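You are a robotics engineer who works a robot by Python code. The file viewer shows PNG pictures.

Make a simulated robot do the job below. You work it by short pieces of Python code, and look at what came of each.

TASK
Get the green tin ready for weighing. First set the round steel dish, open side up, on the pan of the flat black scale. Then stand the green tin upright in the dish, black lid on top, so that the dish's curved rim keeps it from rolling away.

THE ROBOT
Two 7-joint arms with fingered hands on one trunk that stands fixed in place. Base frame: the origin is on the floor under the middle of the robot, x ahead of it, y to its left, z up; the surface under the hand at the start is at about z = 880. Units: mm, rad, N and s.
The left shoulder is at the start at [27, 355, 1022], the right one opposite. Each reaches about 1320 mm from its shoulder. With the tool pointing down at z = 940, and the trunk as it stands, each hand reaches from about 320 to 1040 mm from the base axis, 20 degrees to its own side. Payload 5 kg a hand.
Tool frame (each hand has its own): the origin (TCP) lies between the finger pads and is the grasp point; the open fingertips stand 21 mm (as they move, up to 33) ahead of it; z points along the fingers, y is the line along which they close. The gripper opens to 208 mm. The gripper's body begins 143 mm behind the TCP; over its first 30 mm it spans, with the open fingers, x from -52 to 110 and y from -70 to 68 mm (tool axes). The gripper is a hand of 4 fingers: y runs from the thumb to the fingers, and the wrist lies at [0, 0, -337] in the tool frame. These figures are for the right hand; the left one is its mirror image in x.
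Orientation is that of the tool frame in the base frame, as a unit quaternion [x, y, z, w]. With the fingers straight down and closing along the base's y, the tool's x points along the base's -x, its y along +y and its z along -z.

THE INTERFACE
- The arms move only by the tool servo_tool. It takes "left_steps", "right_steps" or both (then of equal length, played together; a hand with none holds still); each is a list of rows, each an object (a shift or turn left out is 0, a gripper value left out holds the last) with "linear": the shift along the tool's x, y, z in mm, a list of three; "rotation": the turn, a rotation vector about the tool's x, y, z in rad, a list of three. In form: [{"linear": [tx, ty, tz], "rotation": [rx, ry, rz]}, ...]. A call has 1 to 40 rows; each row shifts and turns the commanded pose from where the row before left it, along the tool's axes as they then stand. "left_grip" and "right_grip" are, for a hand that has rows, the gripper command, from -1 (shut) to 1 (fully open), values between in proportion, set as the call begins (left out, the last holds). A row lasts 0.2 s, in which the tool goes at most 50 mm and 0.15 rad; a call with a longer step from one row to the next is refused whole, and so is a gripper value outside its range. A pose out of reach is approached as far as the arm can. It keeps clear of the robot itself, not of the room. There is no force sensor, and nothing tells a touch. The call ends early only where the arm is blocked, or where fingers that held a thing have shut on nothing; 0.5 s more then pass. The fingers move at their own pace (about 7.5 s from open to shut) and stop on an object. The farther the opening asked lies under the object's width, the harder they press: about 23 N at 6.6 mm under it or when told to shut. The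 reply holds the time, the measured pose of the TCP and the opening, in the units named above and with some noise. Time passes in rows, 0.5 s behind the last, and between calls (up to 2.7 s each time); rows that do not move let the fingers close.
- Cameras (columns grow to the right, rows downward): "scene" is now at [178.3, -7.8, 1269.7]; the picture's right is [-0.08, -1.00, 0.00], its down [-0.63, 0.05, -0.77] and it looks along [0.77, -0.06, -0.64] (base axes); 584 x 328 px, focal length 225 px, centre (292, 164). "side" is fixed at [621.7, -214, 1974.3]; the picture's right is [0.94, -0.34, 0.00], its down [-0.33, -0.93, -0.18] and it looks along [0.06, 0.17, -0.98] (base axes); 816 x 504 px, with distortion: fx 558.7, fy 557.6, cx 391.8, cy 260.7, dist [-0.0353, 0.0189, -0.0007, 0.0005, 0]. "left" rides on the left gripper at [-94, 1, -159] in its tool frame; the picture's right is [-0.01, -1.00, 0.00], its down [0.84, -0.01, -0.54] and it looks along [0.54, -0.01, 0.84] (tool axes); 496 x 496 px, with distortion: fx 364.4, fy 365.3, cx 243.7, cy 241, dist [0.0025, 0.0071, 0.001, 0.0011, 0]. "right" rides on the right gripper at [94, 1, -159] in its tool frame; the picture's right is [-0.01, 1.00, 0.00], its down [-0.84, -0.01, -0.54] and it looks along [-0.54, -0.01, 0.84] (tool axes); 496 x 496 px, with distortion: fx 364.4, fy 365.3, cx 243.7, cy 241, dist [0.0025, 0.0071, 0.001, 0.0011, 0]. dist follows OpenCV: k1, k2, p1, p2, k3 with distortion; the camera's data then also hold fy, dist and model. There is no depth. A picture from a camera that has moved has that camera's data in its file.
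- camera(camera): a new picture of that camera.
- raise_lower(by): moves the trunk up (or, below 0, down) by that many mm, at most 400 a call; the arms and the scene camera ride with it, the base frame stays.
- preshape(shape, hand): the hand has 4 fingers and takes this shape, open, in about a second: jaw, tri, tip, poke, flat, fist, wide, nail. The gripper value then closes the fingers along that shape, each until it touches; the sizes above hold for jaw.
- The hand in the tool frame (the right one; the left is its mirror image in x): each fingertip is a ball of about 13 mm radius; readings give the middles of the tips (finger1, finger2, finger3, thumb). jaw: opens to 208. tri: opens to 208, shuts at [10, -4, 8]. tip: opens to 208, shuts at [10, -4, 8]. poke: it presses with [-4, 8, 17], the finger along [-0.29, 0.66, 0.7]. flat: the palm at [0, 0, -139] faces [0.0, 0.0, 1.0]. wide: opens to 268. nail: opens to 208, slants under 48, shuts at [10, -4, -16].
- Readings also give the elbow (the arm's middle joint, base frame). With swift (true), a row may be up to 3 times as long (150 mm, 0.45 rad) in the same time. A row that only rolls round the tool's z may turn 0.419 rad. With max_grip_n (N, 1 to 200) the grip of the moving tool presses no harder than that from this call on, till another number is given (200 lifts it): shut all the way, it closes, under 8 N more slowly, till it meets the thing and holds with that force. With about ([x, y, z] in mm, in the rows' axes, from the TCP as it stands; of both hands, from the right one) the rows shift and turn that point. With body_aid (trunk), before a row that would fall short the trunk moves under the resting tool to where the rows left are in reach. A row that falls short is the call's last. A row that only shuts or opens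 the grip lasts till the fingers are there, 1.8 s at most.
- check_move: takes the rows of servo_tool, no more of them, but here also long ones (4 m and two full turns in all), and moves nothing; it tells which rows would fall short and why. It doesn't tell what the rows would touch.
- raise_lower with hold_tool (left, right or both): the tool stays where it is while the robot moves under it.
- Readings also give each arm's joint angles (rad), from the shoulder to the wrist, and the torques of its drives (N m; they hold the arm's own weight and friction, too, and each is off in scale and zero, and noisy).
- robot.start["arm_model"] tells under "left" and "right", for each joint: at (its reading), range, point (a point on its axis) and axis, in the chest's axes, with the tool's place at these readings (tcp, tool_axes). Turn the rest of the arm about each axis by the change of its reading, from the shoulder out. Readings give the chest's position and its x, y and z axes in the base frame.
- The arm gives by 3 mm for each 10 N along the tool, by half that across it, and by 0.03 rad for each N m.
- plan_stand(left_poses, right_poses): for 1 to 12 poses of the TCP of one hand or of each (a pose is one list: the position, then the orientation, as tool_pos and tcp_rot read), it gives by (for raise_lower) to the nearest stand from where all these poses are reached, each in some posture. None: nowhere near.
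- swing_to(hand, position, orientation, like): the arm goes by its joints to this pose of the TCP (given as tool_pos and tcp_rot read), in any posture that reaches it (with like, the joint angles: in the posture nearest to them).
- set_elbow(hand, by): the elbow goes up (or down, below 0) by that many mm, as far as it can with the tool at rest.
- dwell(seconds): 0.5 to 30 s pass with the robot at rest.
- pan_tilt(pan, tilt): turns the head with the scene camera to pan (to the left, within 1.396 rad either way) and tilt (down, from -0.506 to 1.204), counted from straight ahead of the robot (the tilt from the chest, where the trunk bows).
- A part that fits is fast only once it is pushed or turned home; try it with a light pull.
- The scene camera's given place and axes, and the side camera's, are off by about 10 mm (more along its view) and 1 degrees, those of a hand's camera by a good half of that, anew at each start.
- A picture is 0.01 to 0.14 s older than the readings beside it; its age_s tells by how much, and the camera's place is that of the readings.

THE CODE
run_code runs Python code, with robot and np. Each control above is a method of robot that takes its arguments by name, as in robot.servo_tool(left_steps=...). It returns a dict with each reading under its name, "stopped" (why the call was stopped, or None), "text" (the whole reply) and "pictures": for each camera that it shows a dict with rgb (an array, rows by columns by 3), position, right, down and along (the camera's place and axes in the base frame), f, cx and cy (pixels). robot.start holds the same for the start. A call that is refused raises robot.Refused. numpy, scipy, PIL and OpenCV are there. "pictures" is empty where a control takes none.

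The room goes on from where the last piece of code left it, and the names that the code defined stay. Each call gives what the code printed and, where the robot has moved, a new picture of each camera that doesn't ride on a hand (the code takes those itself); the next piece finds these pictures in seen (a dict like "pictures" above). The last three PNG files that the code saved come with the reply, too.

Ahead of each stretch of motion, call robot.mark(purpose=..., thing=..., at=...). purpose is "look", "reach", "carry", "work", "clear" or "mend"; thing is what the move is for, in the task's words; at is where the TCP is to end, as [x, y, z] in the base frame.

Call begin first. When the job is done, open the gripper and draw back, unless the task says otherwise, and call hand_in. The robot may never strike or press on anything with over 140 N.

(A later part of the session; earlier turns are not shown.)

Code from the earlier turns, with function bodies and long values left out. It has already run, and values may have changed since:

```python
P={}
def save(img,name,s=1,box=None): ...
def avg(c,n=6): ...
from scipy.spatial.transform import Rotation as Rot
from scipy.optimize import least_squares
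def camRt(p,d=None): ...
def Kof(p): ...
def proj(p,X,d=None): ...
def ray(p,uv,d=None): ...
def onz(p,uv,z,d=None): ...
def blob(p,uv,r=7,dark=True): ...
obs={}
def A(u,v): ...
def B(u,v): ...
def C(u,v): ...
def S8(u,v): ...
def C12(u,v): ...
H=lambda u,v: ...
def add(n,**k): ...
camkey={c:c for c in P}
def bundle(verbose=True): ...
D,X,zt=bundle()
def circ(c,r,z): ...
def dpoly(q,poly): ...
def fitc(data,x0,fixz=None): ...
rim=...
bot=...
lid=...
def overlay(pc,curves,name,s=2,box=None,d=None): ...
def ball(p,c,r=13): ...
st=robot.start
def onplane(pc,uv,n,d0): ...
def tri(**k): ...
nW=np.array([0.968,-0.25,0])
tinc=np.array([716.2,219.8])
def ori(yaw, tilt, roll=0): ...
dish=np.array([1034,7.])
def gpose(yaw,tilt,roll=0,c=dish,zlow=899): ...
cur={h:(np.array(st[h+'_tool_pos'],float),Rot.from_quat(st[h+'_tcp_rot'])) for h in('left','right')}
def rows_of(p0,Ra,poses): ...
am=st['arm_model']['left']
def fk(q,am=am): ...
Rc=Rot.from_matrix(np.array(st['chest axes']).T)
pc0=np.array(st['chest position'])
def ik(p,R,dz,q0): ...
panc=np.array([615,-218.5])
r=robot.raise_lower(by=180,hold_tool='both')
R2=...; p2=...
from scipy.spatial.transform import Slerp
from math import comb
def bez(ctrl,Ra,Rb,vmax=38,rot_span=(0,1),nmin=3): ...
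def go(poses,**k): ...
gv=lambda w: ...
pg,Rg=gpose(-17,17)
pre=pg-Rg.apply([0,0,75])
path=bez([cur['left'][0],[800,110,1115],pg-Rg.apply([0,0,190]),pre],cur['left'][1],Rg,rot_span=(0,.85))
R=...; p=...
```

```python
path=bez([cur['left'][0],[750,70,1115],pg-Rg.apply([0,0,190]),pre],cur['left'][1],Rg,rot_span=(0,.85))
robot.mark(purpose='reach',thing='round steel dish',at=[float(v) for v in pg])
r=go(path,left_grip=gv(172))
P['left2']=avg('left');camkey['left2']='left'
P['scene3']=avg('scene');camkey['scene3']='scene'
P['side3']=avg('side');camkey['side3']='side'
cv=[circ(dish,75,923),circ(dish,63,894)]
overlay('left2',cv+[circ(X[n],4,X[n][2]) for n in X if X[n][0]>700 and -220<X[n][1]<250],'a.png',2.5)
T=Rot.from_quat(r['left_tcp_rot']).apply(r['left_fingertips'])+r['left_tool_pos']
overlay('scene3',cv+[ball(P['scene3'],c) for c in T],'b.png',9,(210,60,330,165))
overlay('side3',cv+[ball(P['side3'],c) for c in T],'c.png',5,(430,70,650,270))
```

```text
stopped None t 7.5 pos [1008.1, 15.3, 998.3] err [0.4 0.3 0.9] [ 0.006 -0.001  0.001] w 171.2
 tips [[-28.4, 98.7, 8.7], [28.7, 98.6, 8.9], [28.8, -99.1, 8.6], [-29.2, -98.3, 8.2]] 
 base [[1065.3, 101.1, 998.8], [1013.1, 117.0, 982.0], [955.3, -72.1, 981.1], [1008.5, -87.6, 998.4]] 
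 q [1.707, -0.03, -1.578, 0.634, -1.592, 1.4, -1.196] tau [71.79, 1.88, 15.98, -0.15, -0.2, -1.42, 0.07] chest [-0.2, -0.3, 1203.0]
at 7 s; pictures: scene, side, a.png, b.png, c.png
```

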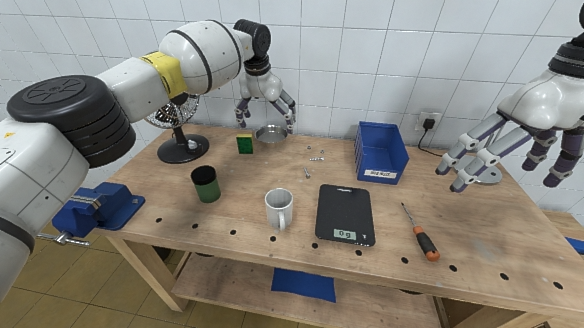

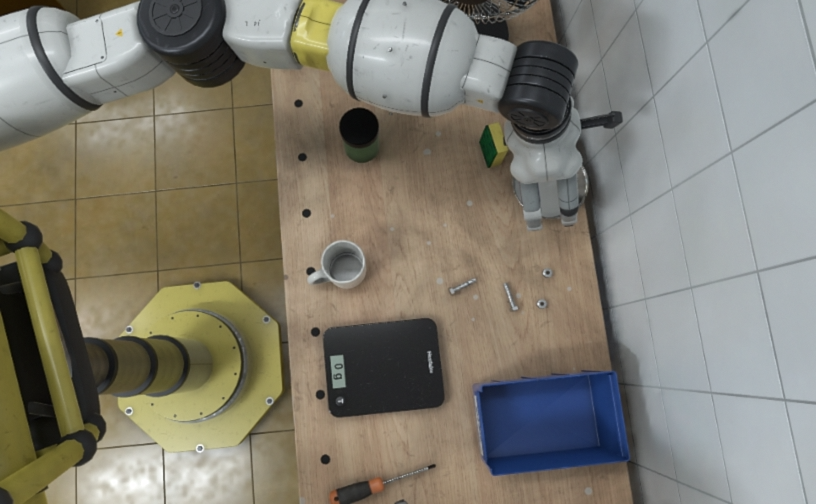

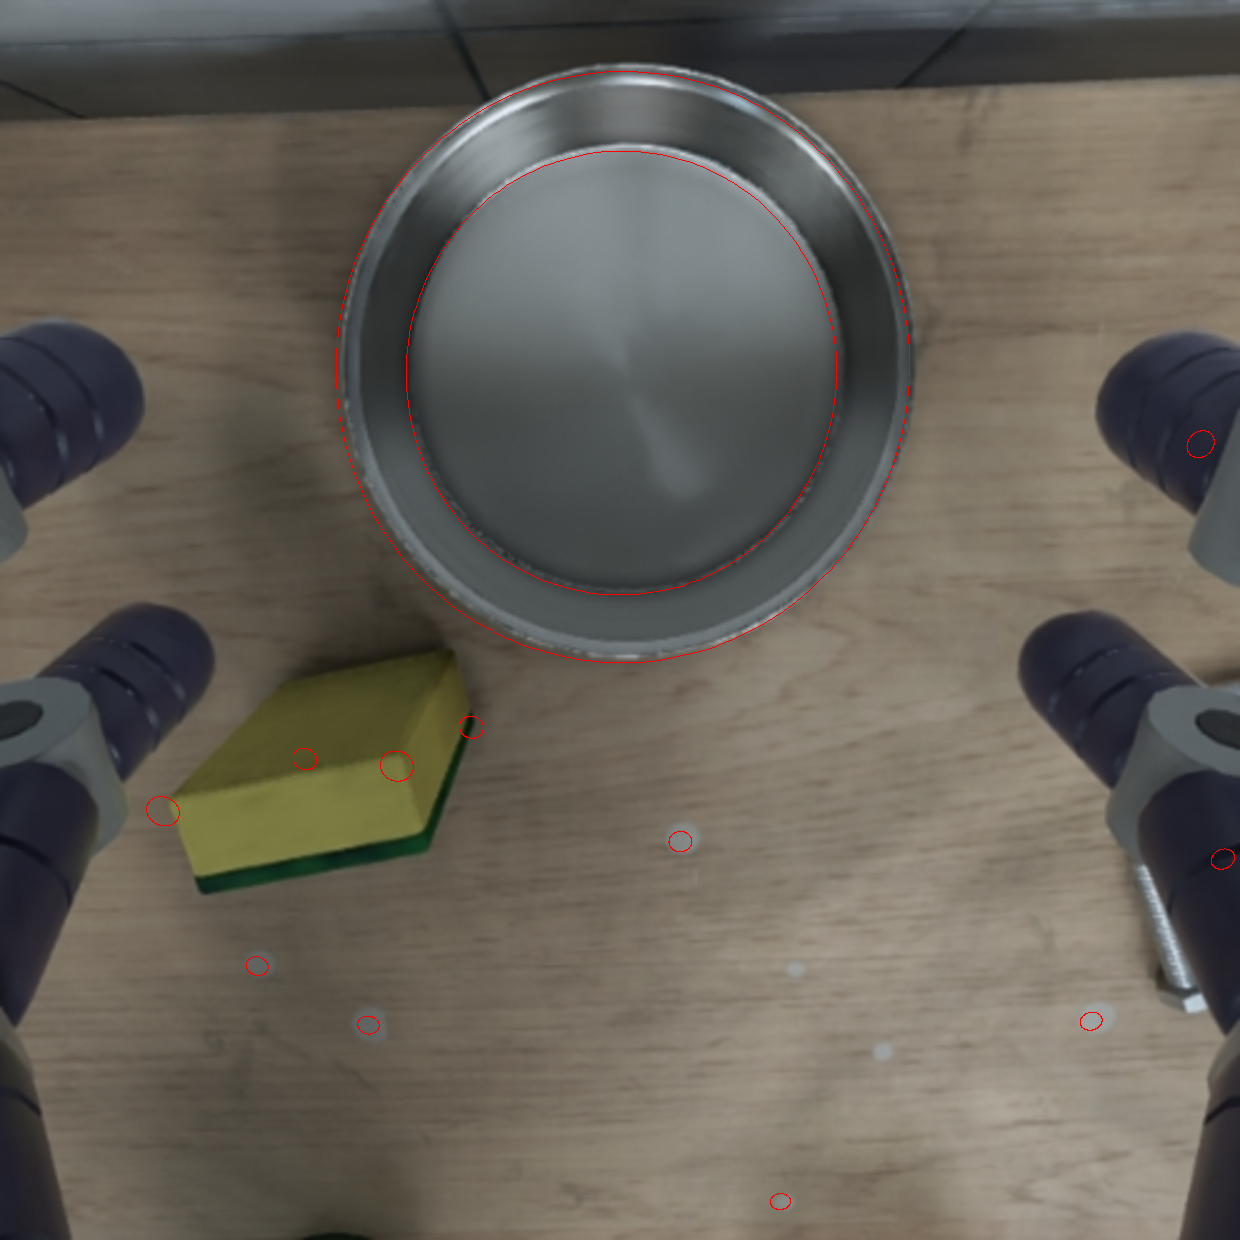

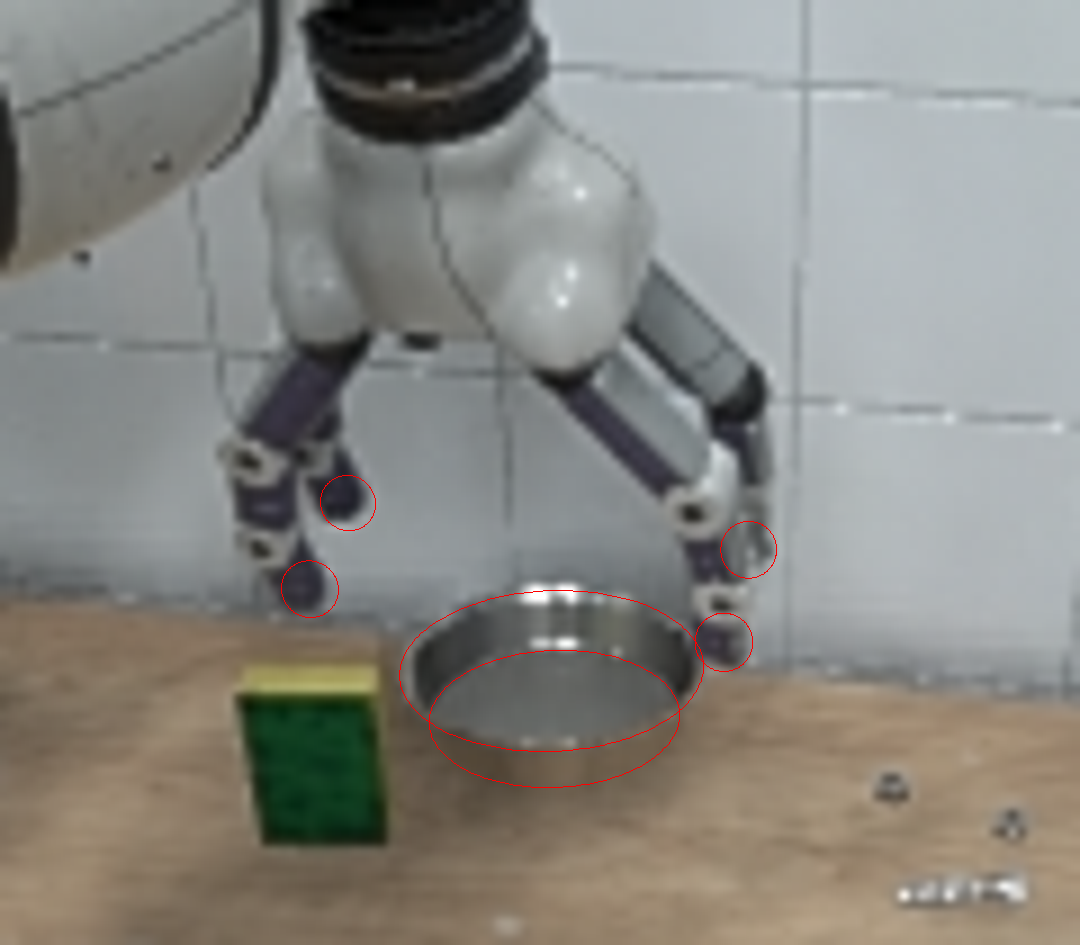

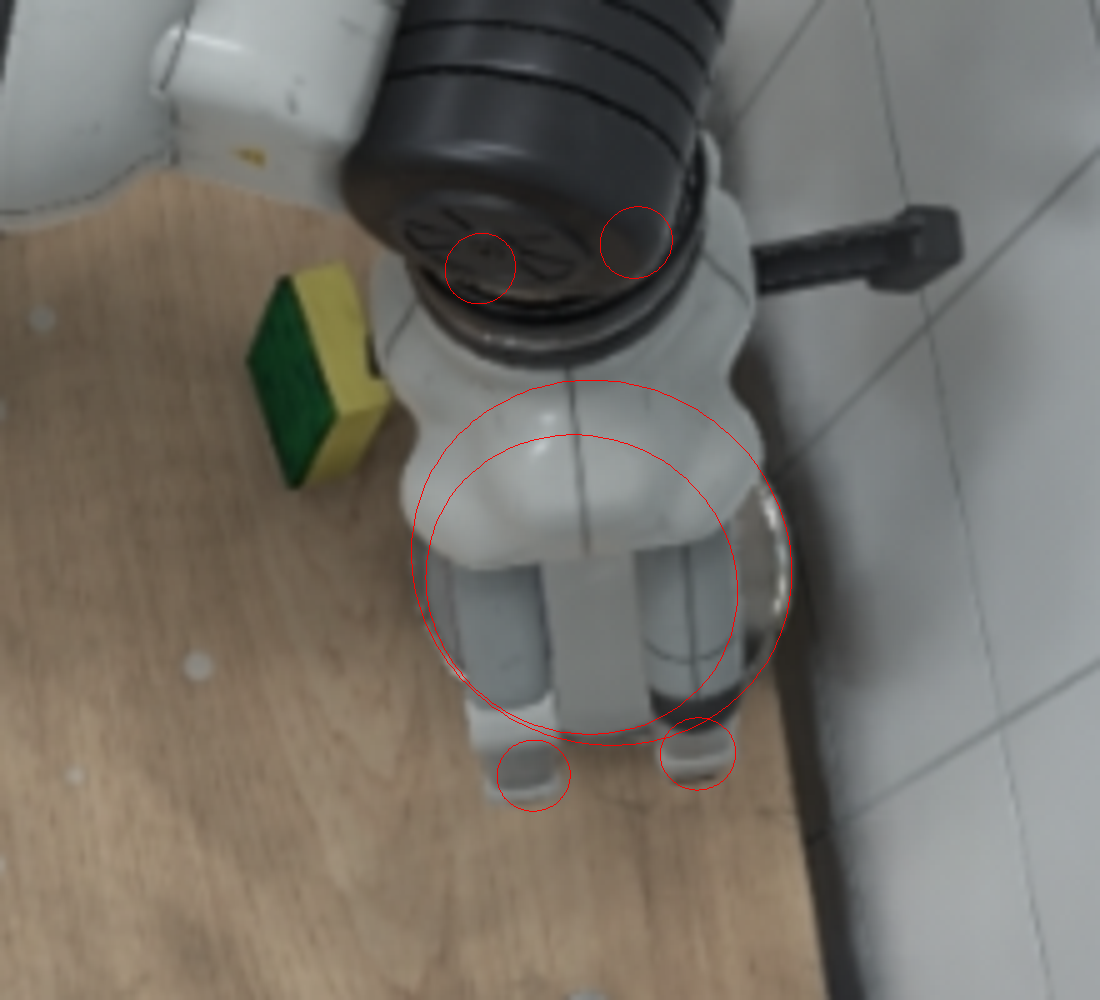

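```python
L=lambda u,v: np.array([u/2.5,v/2.5])
for n,q in {'t_s3':(683,839),'t_s4':(370,1024),'t_s5':(261,965),'t_s1':(1097,1019),'t_s7':(782,1201)}.items(): obs[('left2',n)]=blob(P['left2'],L(*q),10,False)
obs[('left2','sp4')]=L(401,753);obs[('left2','sp3')]=L(167,800)
for n in ['h0','h1','h2','h3','h4','h5','h6','h7','h8']:
    obs[('scene2',n)]=blob(P['scene2'],proj(P['scene2'],X[n],D['scene'])[0],5)
D,X,zt=bundle(False);print(zt,D)
rim['left2']=[L(*q) for q in [(341,365),(915,360),(630,63),(625,661),(425,155),(835,152),(825,578),(425,573)]]
print(fitc(rim,[1034,7,75,923]))
bot['left2']=[L(*q) for q in [(410,365),(840,365),(625,147),(622,590)]]
print(fitc(bot,[1034,7,63,894]))
print(tri(left2=L(626,376),side=S8(610,612)))
print({n:X[n].round(1) for n in('d1','d3','logo','sp4')})
print(fitc(lid,[716,220,37,986]))
```

```text
883.7025141300305 {'scene': array([ 2.99167429, -7.05845954, -4.29339196,  0.00232007,  0.0084615 , -0.00837243]), 'side': array([ 2.77088209, -4.27409128, -2.48772772, -0.00469793, -0.00043726,  0.01001206]), 'left': array([-3.02349139,  1.46165804, 11.16096332, -0.00289999, -0.00046006,  0.00209901]), 'right': array([-5.68795451,  2.05948447,  3.63679346, -0.00305739, -0.00337919,  0.00559327])}
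(array([1035.2,    4.6,   75. ,  924. ]), array([0. , 0.3, 0.4, 0.3, 0.6, 1.1, 0.2, 0.2, 1.8, 0.3, 0.2, 0.1, 0.1, 0.4, 0.1, 0.9, 0.5, 0.8, 0.4, 0. , 0.1, 0. ]))
(array([1035.5,    5.1,   62.7,  895.2]), array([0.1, 0.7, 0.2, 0. , 0.3, 0.1, 0.2, 0.1, 0. , 0. , 0. , 0.3, 0. ]))
(array([1036.8,    4.7,  891.4]), [array([-0.5,  0.5]), array([0.2, 0.2])])
{'d1': array([ 515.3, -163.7,  901.4]), 'd3': array([ 524.4, -229.3,  902.3]), 'logo': array([ 689.6, -240. ,  902.8]), 'sp4': array([969.7,  81.9, 965.5])}
(array([716.9, 219.4,  37. , 986.9]), array([0.1, 0.1, 0.4, 0.1, 0.3, 0.8, 0.5, 0.4, 0.7, 0.2, 0. , 0.1]))
at 7 s; pictures: none, as the robot has not moved
```

```python
dish=np.array([1035.3,4.8])
mid=np.r_[dish,908.8];pg=mid-Rg.apply([0,0,8.6])
path=bez([cur['left'][0],pg+[-5,1.5,35],pg],Rg,Rg,vmax=20)
c=robot.check_move(left_steps=rows_of(*cur['left'],path));print(c['text'])
assert 'every row' in c['text']
robot.mark(purpose='reach',thing='round steel dish',at=[float(v) for v in pg])
r=go(path)
P['left3']=avg('left',3);camkey['left3']='left'
cv=[circ(dish,75,924),circ(dish,63,895)]
overlay('left3',cv,'a.png',2)
if r['stopped'] is None and np.linalg.norm(np.array(r['left_tool_pos'])-pg)<4:
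    r=go([cur['left']]*2,left_grip=-1,max_grip_n=20)
    P['left4']=avg('left',3);camkey['left4']='left';overlay('left4',cv,'b.png',2)
    P['scene4']=avg('scene',3);camkey['scene4']='scene';overlay('scene4',cv,'c.png',9,(210,80,330,175))
```

```text
every row is in reach
left fingertips at the last pose, as now bent (base frame): [[1091.0, 91.0, 919.0], [1038.0, 108.0, 902.0], [980.0, -82.0, 902.0], [1033.0, -98.0, 920.0]]
stopped None t 9.3 pos [1033.5, 5.9, 919.0] err [0.6 0.4 2. ] [ 0.001 -0.002  0.001] w 171.2
 tips [[-28.4, 98.7, 8.7], [28.7, 98.6, 8.9], [28.8, -99.1, 8.6], [-29.2, -98.3, 8.2]] 
 base [[1090.7, 91.6, 919.2], [1038.5, 107.5, 902.2], [980.7, -81.6, 902.1], [1033.8, -97.0, 919.6]] 
 q [1.62, -0.136, -1.592, 0.417, -1.604, 1.318, -1.306] tau [72.93, -0.22, 11.34, -1.13, 0.05, -1.48, -0.36] chest [-0.1, -0.4, 1203.0]
stopped None t 12.0 pos [1033.4, 6.2, 916.7] err [ 0.5  0.7 -0.3] [ 0.001 -0.002  0.001] w 124.3
 tips [[-29.8, 76.9, 7.8], [29.3, 70.4, 7.2], [29.3, -72.0, 8.1], [-30.5, -80.1, 8.1]] 
 base [[1085.3, 70.8, 918.1], [1029.2, 81.1, 901.3], [987.9, -55.2, 900.2], [1040.2, -79.6, 917.8]] 
 q [1.618, -0.133, -1.593, 0.424, -1.606, 1.314, -1.302] tau [75.17, -0.29, 12.3, -0.72, -0.23, -1.45, -0.19] chest [-0.1, -0.4, 1202.9]
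at 12 s; pictures: scene, side, a.png, b.png, c.png
```

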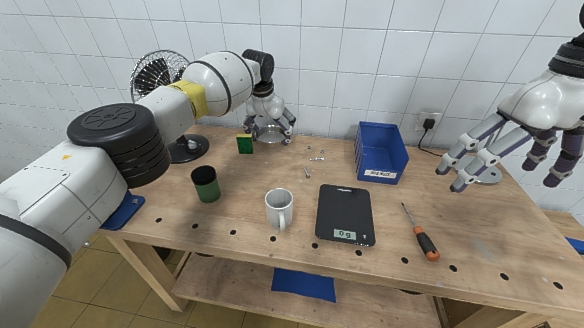

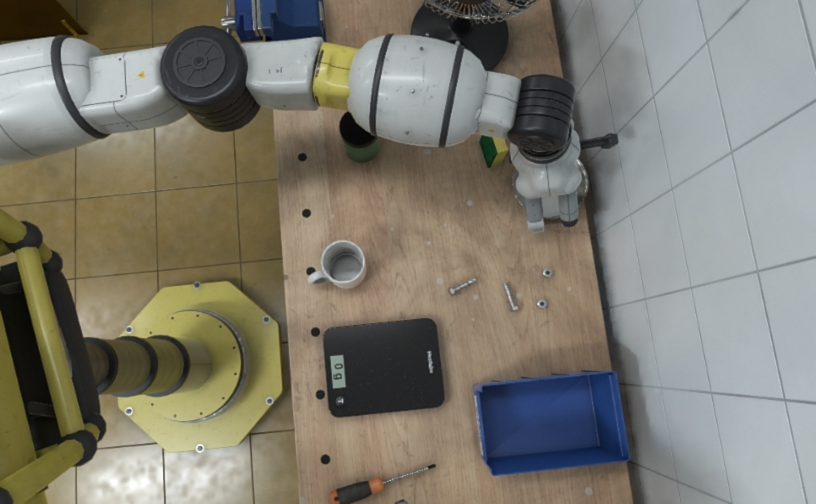

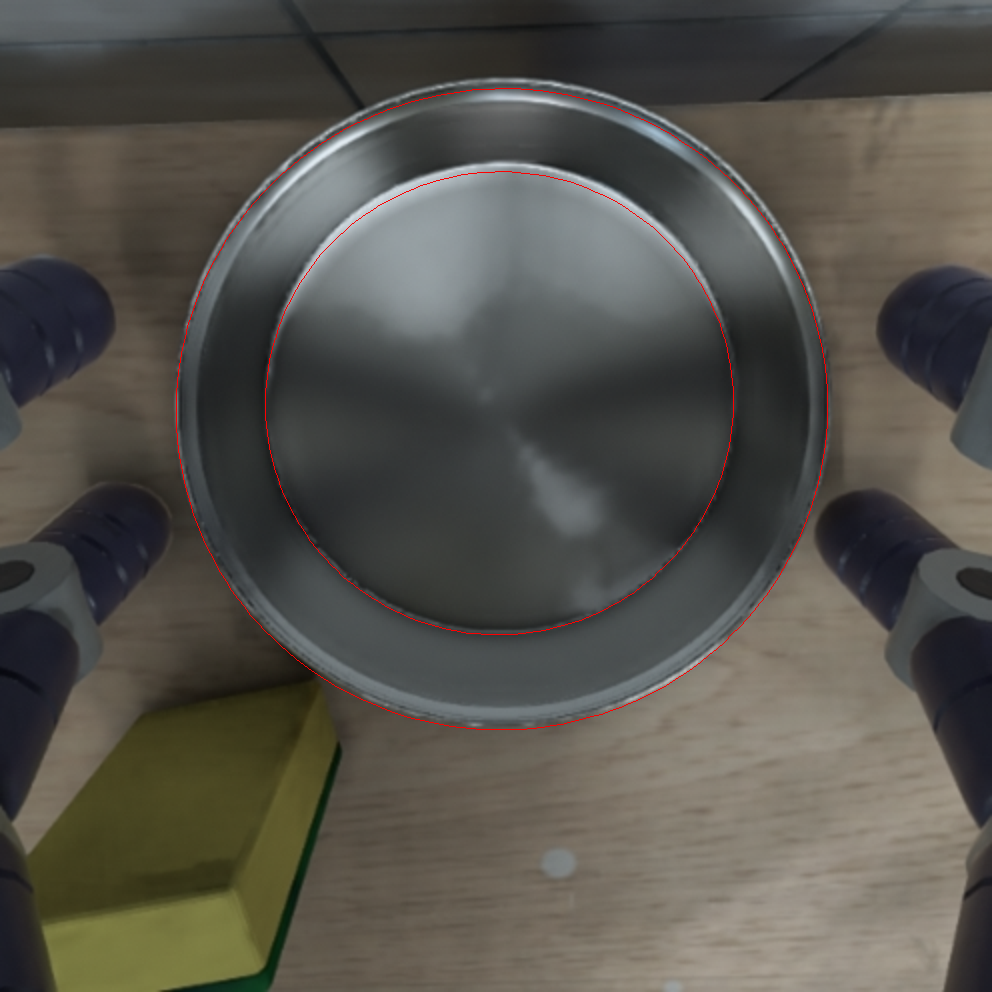

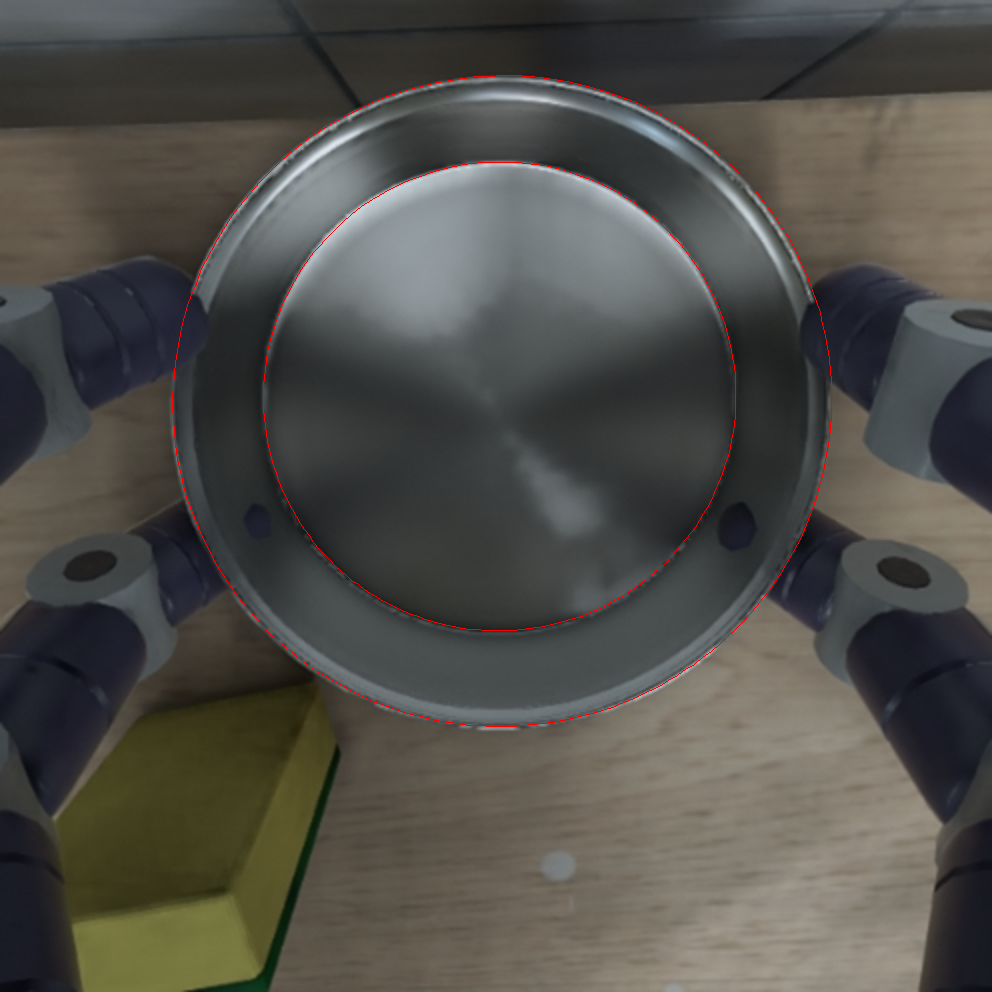

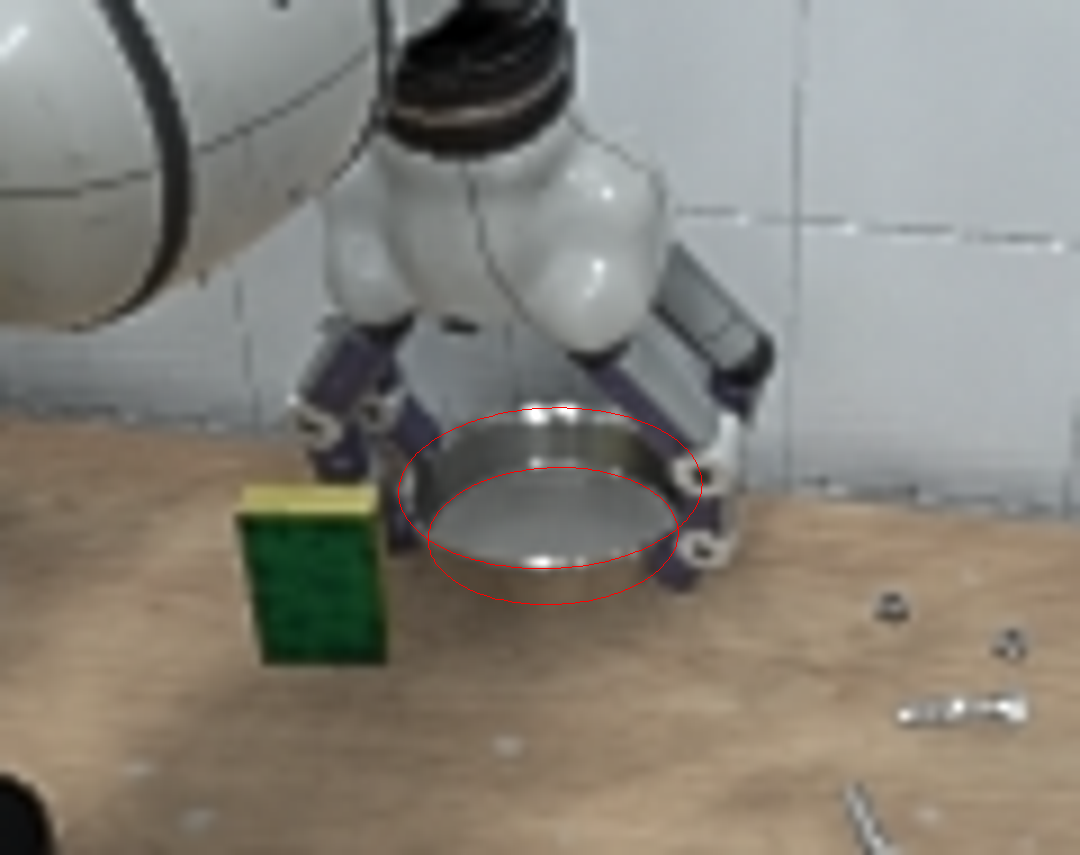

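```python
grasp_p=np.array(r['left_tool_pos']);grasp_R=Rot.from_quat(r['left_tcp_rot'])
dish_in_tool=grasp_R.inv().apply(np.r_[dish,zt]-grasp_p)
sc_edges=onz(P['side'],[A(92,354),A(543,308),A(580,665),A(117,712)],902,D['side']);scc=sc_edges.mean(0)
panc=scc[:2]+12*nW[:2];print(scc,panc)
Rp=ori(-28,17);pp=np.r_[panc,902]-Rp.apply(dish_in_tool);print(pp)
robot.mark(purpose='carry',thing='round steel dish',at=[float(v) for v in pp])
r=go(bez([pg,pg+[-4,-2,35]],Rg,Rg,vmax=14))
P['left5']=avg('left',3);camkey['left5']='left'
def held(r):
    R=Rot.from_quat(r['left_tcp_rot']);return [R.apply(grasp_R.inv().apply(c-grasp_p))+r['left_tool_pos'] for c in [circ(dish,75,924),circ(dish,63,895)]]
overlay('left5',held(r),'a.png',2)
P['scene5']=avg('scene',4);camkey['scene5']='scene';overlay('scene5',held(r),'c.png',9,(210,80,330,175))
```

```text
[ 603.33544699 -218.08494625  902.        ] [ 614.95144699 -221.08494625]
[ 613.42390631 -219.31497878  934.9990592 ]
stopped None t 13.4 pos [1029.4, 3.7, 952.7] err [0.5 0.2 0.7] [ 0.001 -0.002  0.001] w 124.3
 tips [[-29.8, 76.9, 7.8], [28.2, 73.0, 7.7], [29.3, -72.0, 8.1], [-30.5, -80.1, 8.1]] 
 base [[1081.3, 68.3, 954.1], [1027.1, 80.8, 937.2], [983.9, -57.7, 936.2], [1036.2, -82.1, 953.8]] 
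 q [1.655, -0.129, -1.585, 0.438, -1.597, 1.351, -1.293] tau [76.84, 0.53, 12.21, -1.77, -0.07, -1.97, -0.35] chest [0.1, -0.4, 1202.9]
at 13 s; pictures: scene, side, a.png, c.png
```

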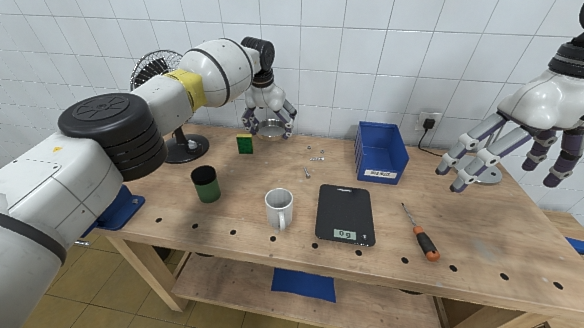

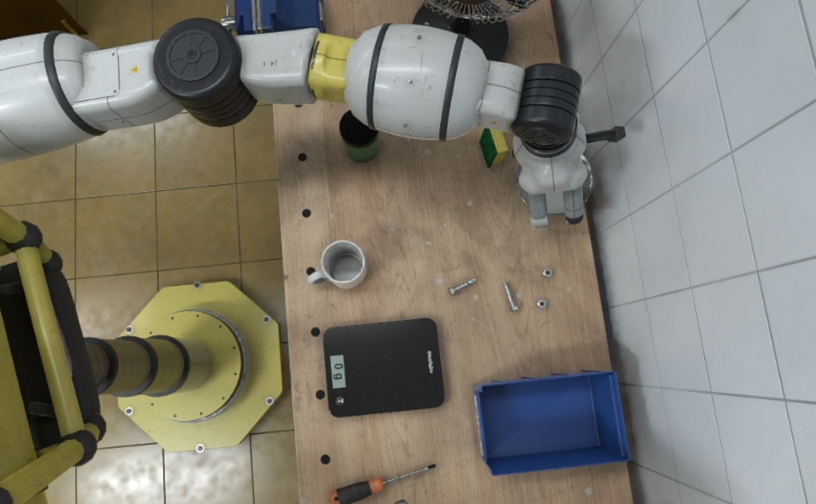

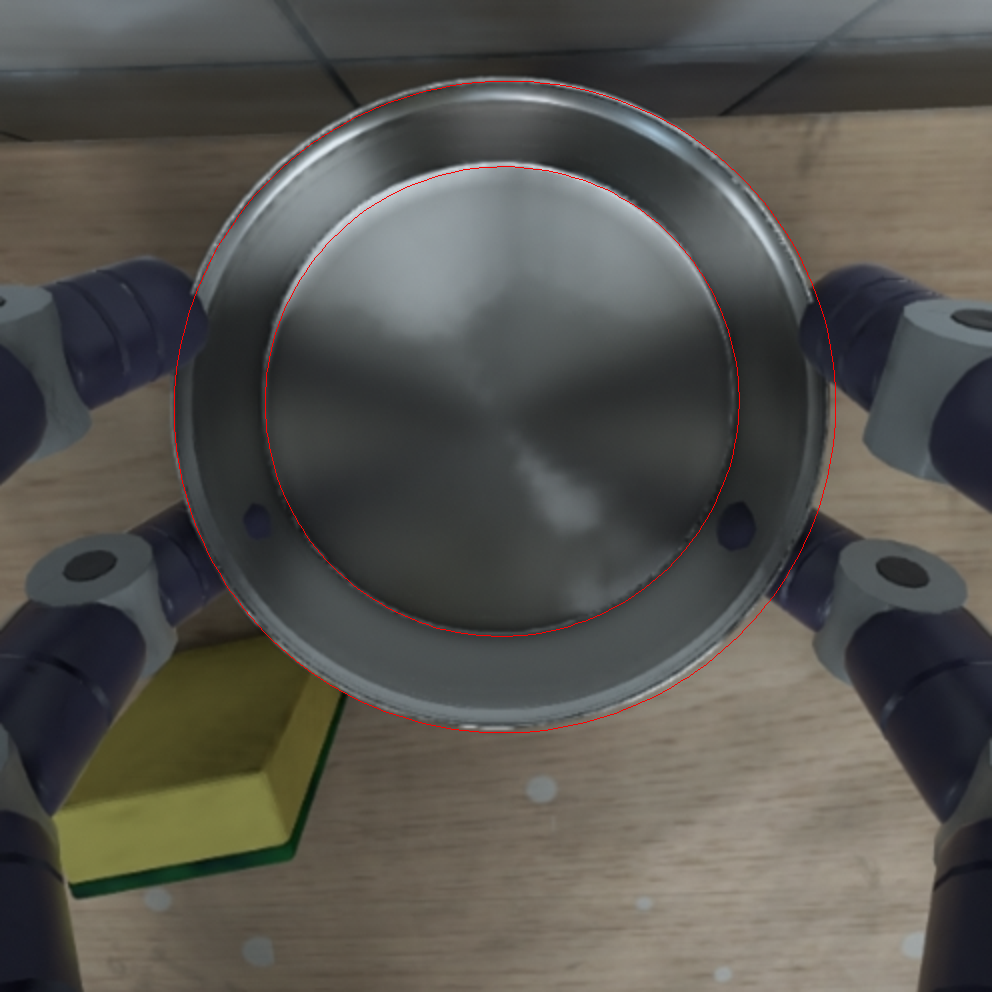

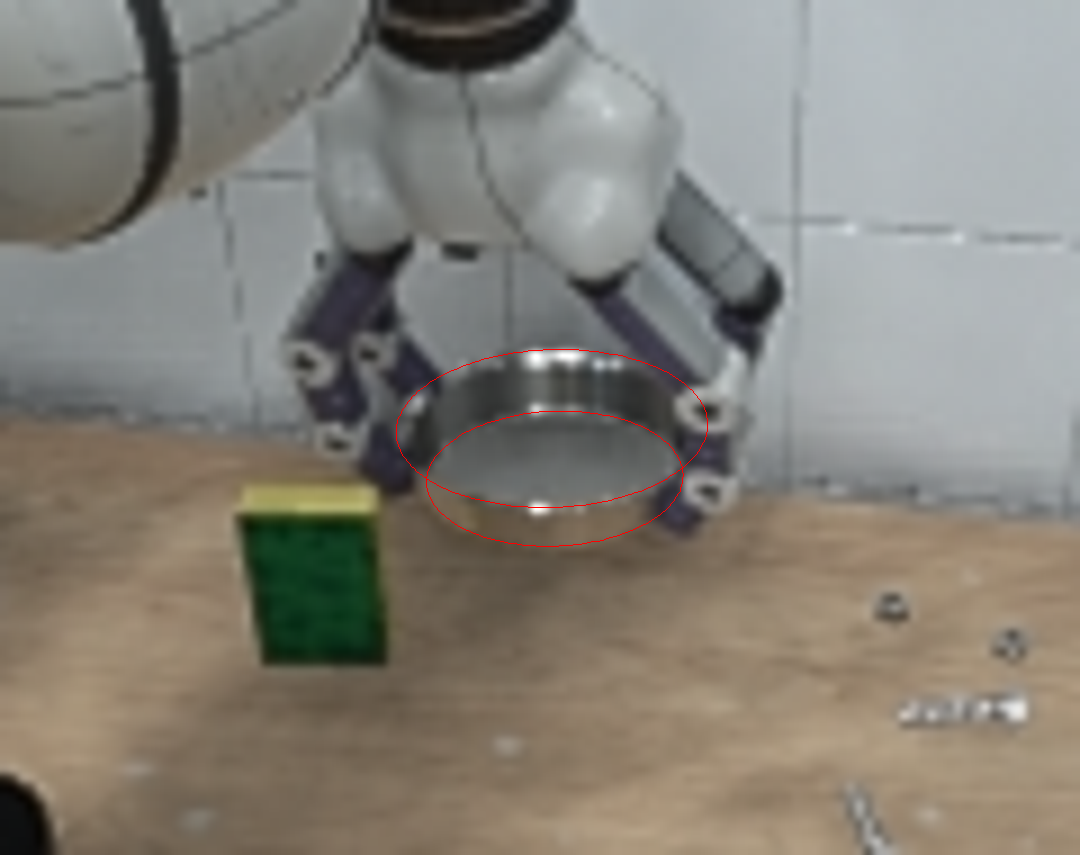

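```python
s0=cur['left'][0]
path=bez([s0,s0+[-30,-30,115],pp+[15,8,125],pp+[0,0,4]],Rg,Rp,vmax=36,rot_span=(.2,.85))
for p,R in path[:9]: print(p.round(),(p+R.apply([29,75,8])).round())
c=robot.check_move(left_steps=rows_of(*cur['left'],path));assert 'every row' in c['text'],c['text']
robot.mark(purpose='carry',thing='round steel dish',at=[float(v) for v in pp])
r=go(path)
P['left6']=avg('left',3);camkey['left6']='left'
disp=np.array([X[n] for n in('d1','d2','d3','d4','d1')]);scl=np.r_[sc_edges,sc_edges[:1]]
overlay('left6',held(r)+[disp,scl],'a.png',2)
P['scene6']=avg('scene',4);camkey['scene6']='scene';overlay('scene6',held(r),'c.png',8,(280,140,410,260))
```

```text
[1028.    3.  955.] [1026.   82.  939.]
[1025.    0.  962.] [1023.   79.  946.]
[1019.   -4.  973.] [1016.   75.  957.]
[1008.  -11.  985.] [1005.   68.  969.]
[992. -21. 997.] [990.  58. 981.]
[ 972.  -32. 1008.] [970.  47. 992.]
[ 949.  -45. 1017.] [ 947.   34. 1001.]
[ 923.  -59. 1024.] [ 923.   20. 1008.]
[ 895.  -74. 1029.] [ 896.    5. 1013.]
stopped stopped in row 9 (left hand): the held thing left the tool; the commanded pose is now the measured one t 15.6 pos [915.4, -64.4, 1027.3] err [302.  154.9  88.3] [-0.007 -0.007  0.167] w 71.7
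 tips [[-28.9, 45.3, 5.8], [28.6, 33.7, 3.5], [28.9, -49.8, 7.1], [-30.4, -46.7, 6.6]] 
 base [[957.5, -30.7, 1030.3], [901.2, -24.2, 1015.2], [875.5, -103.7, 1012.0], [930.0, -118.5, 1030.3]] 
 q [1.754, 0.024, -1.574, 0.977, -1.597, 1.428, -0.929] tau [72.98, 0.67, 22.45, -3.08, -0.57, -1.33, 0.02] chest [0.3, -0.2, 1202.9]
at 16 s; pictures: scene, side, a.png, c.png
```

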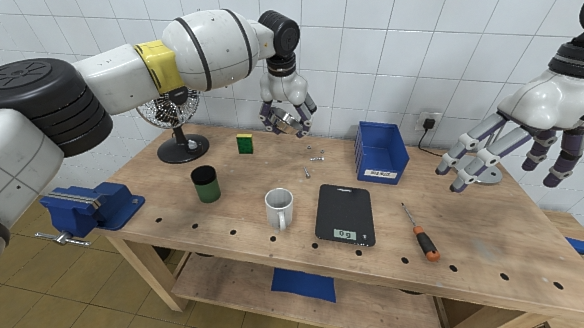

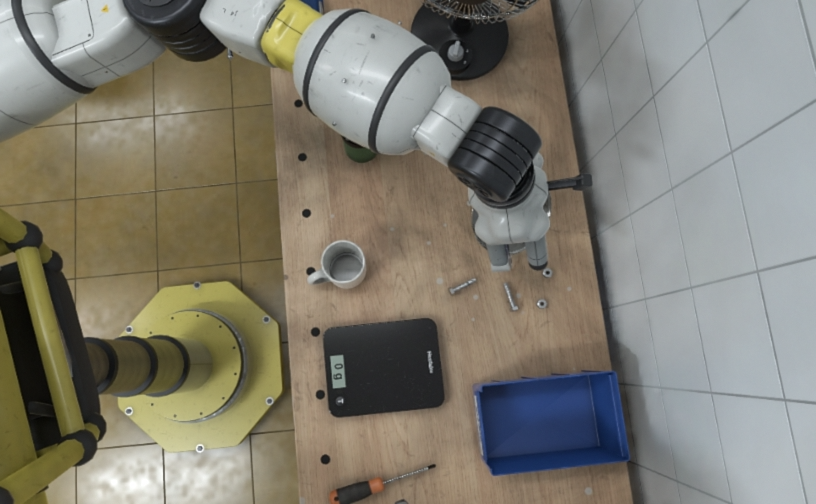

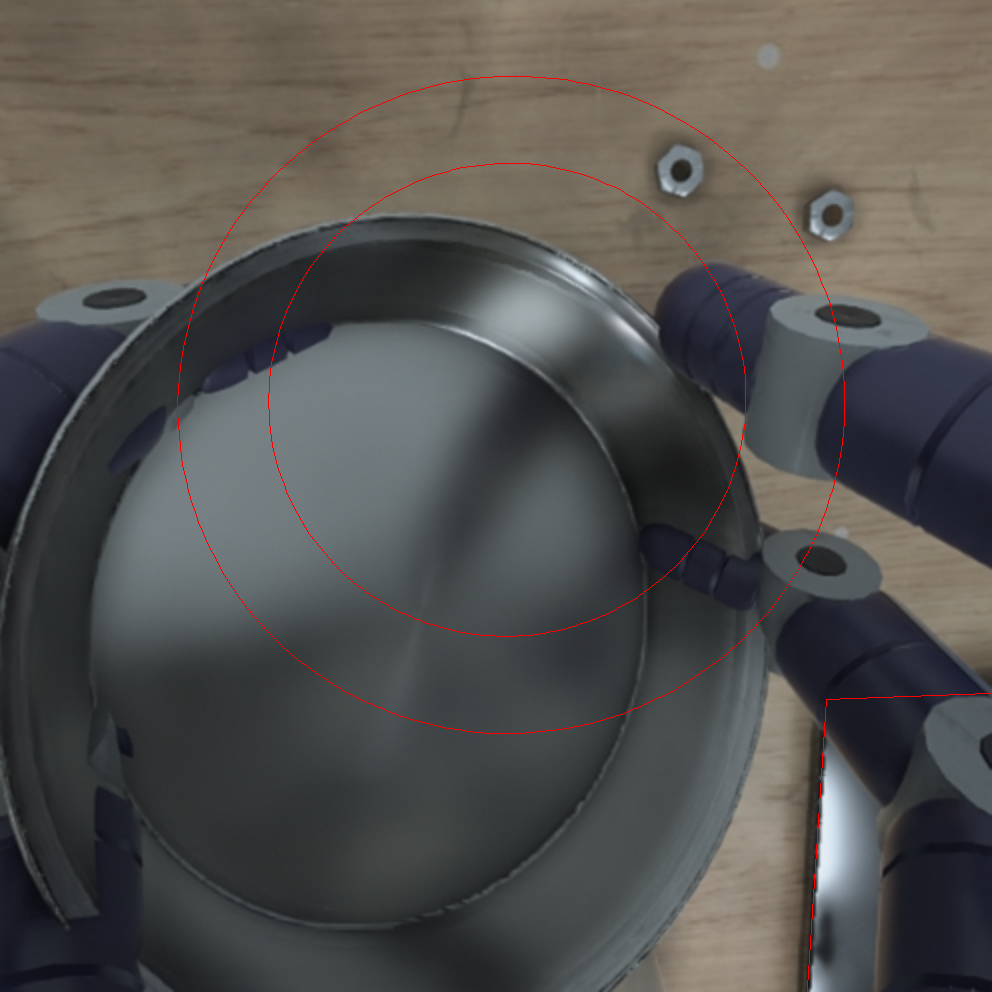

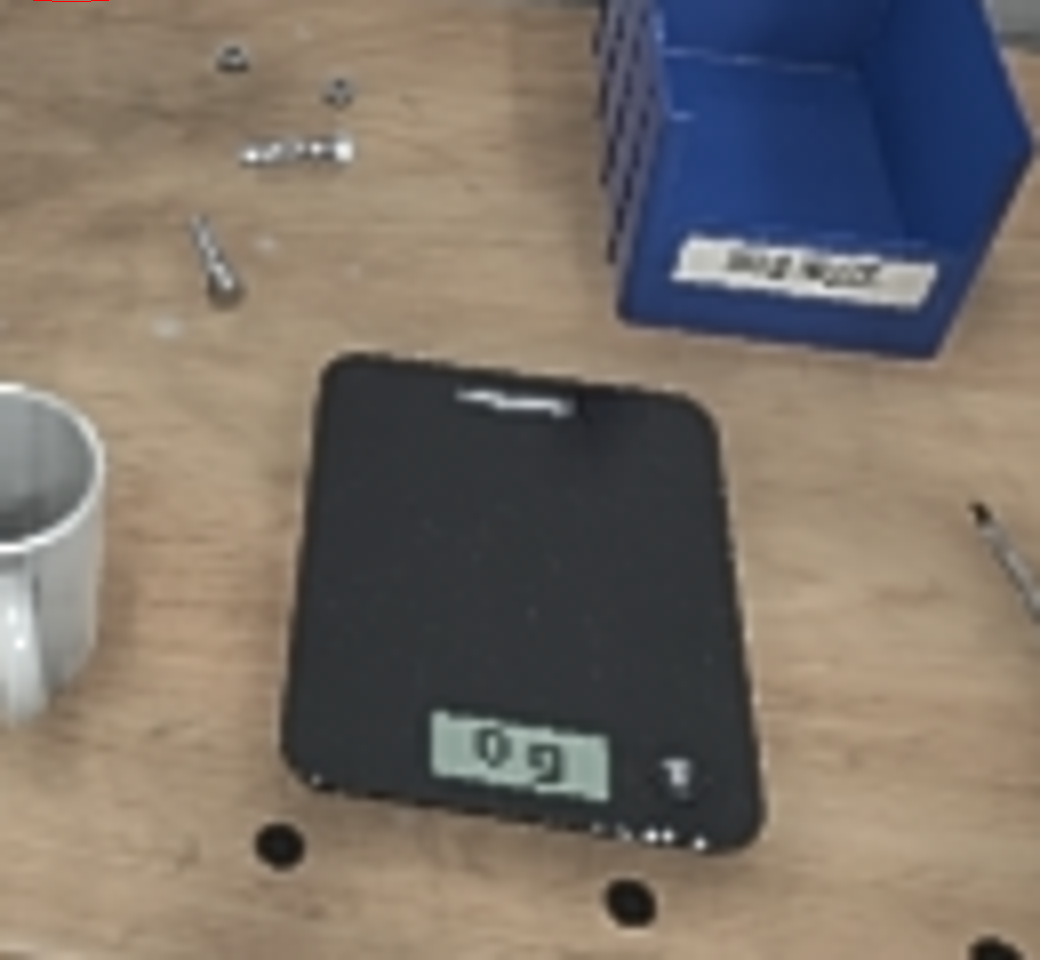

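```python
cur['left']=(np.array(r['left_tool_pos'],float),Rot.from_quat(r['left_tcp_rot']))
for c in('left','scene','side'):
    P[c+'7']=avg(c,6);camkey[c+'7']=c
print(robot.check_move(left_steps=[{}])['text'])
save(P['left7']['rgb'],'a.png',2)
save(P['scene7']['rgb'],'b.png',13,(245,75,330,150))
save(P['side7']['rgb'],'c.png',7,(445,150,605,300))
```

```text
every row is in reach
left fingertips at the last pose, as now bent (base frame): [[958.0, -31.0, 1030.0], [901.0, -23.0, 1015.0], [875.0, -103.0, 1012.0], [930.0, -118.0, 1030.0]]
at 16 s; pictures: scene, side, a.png, b.png, c.png
```

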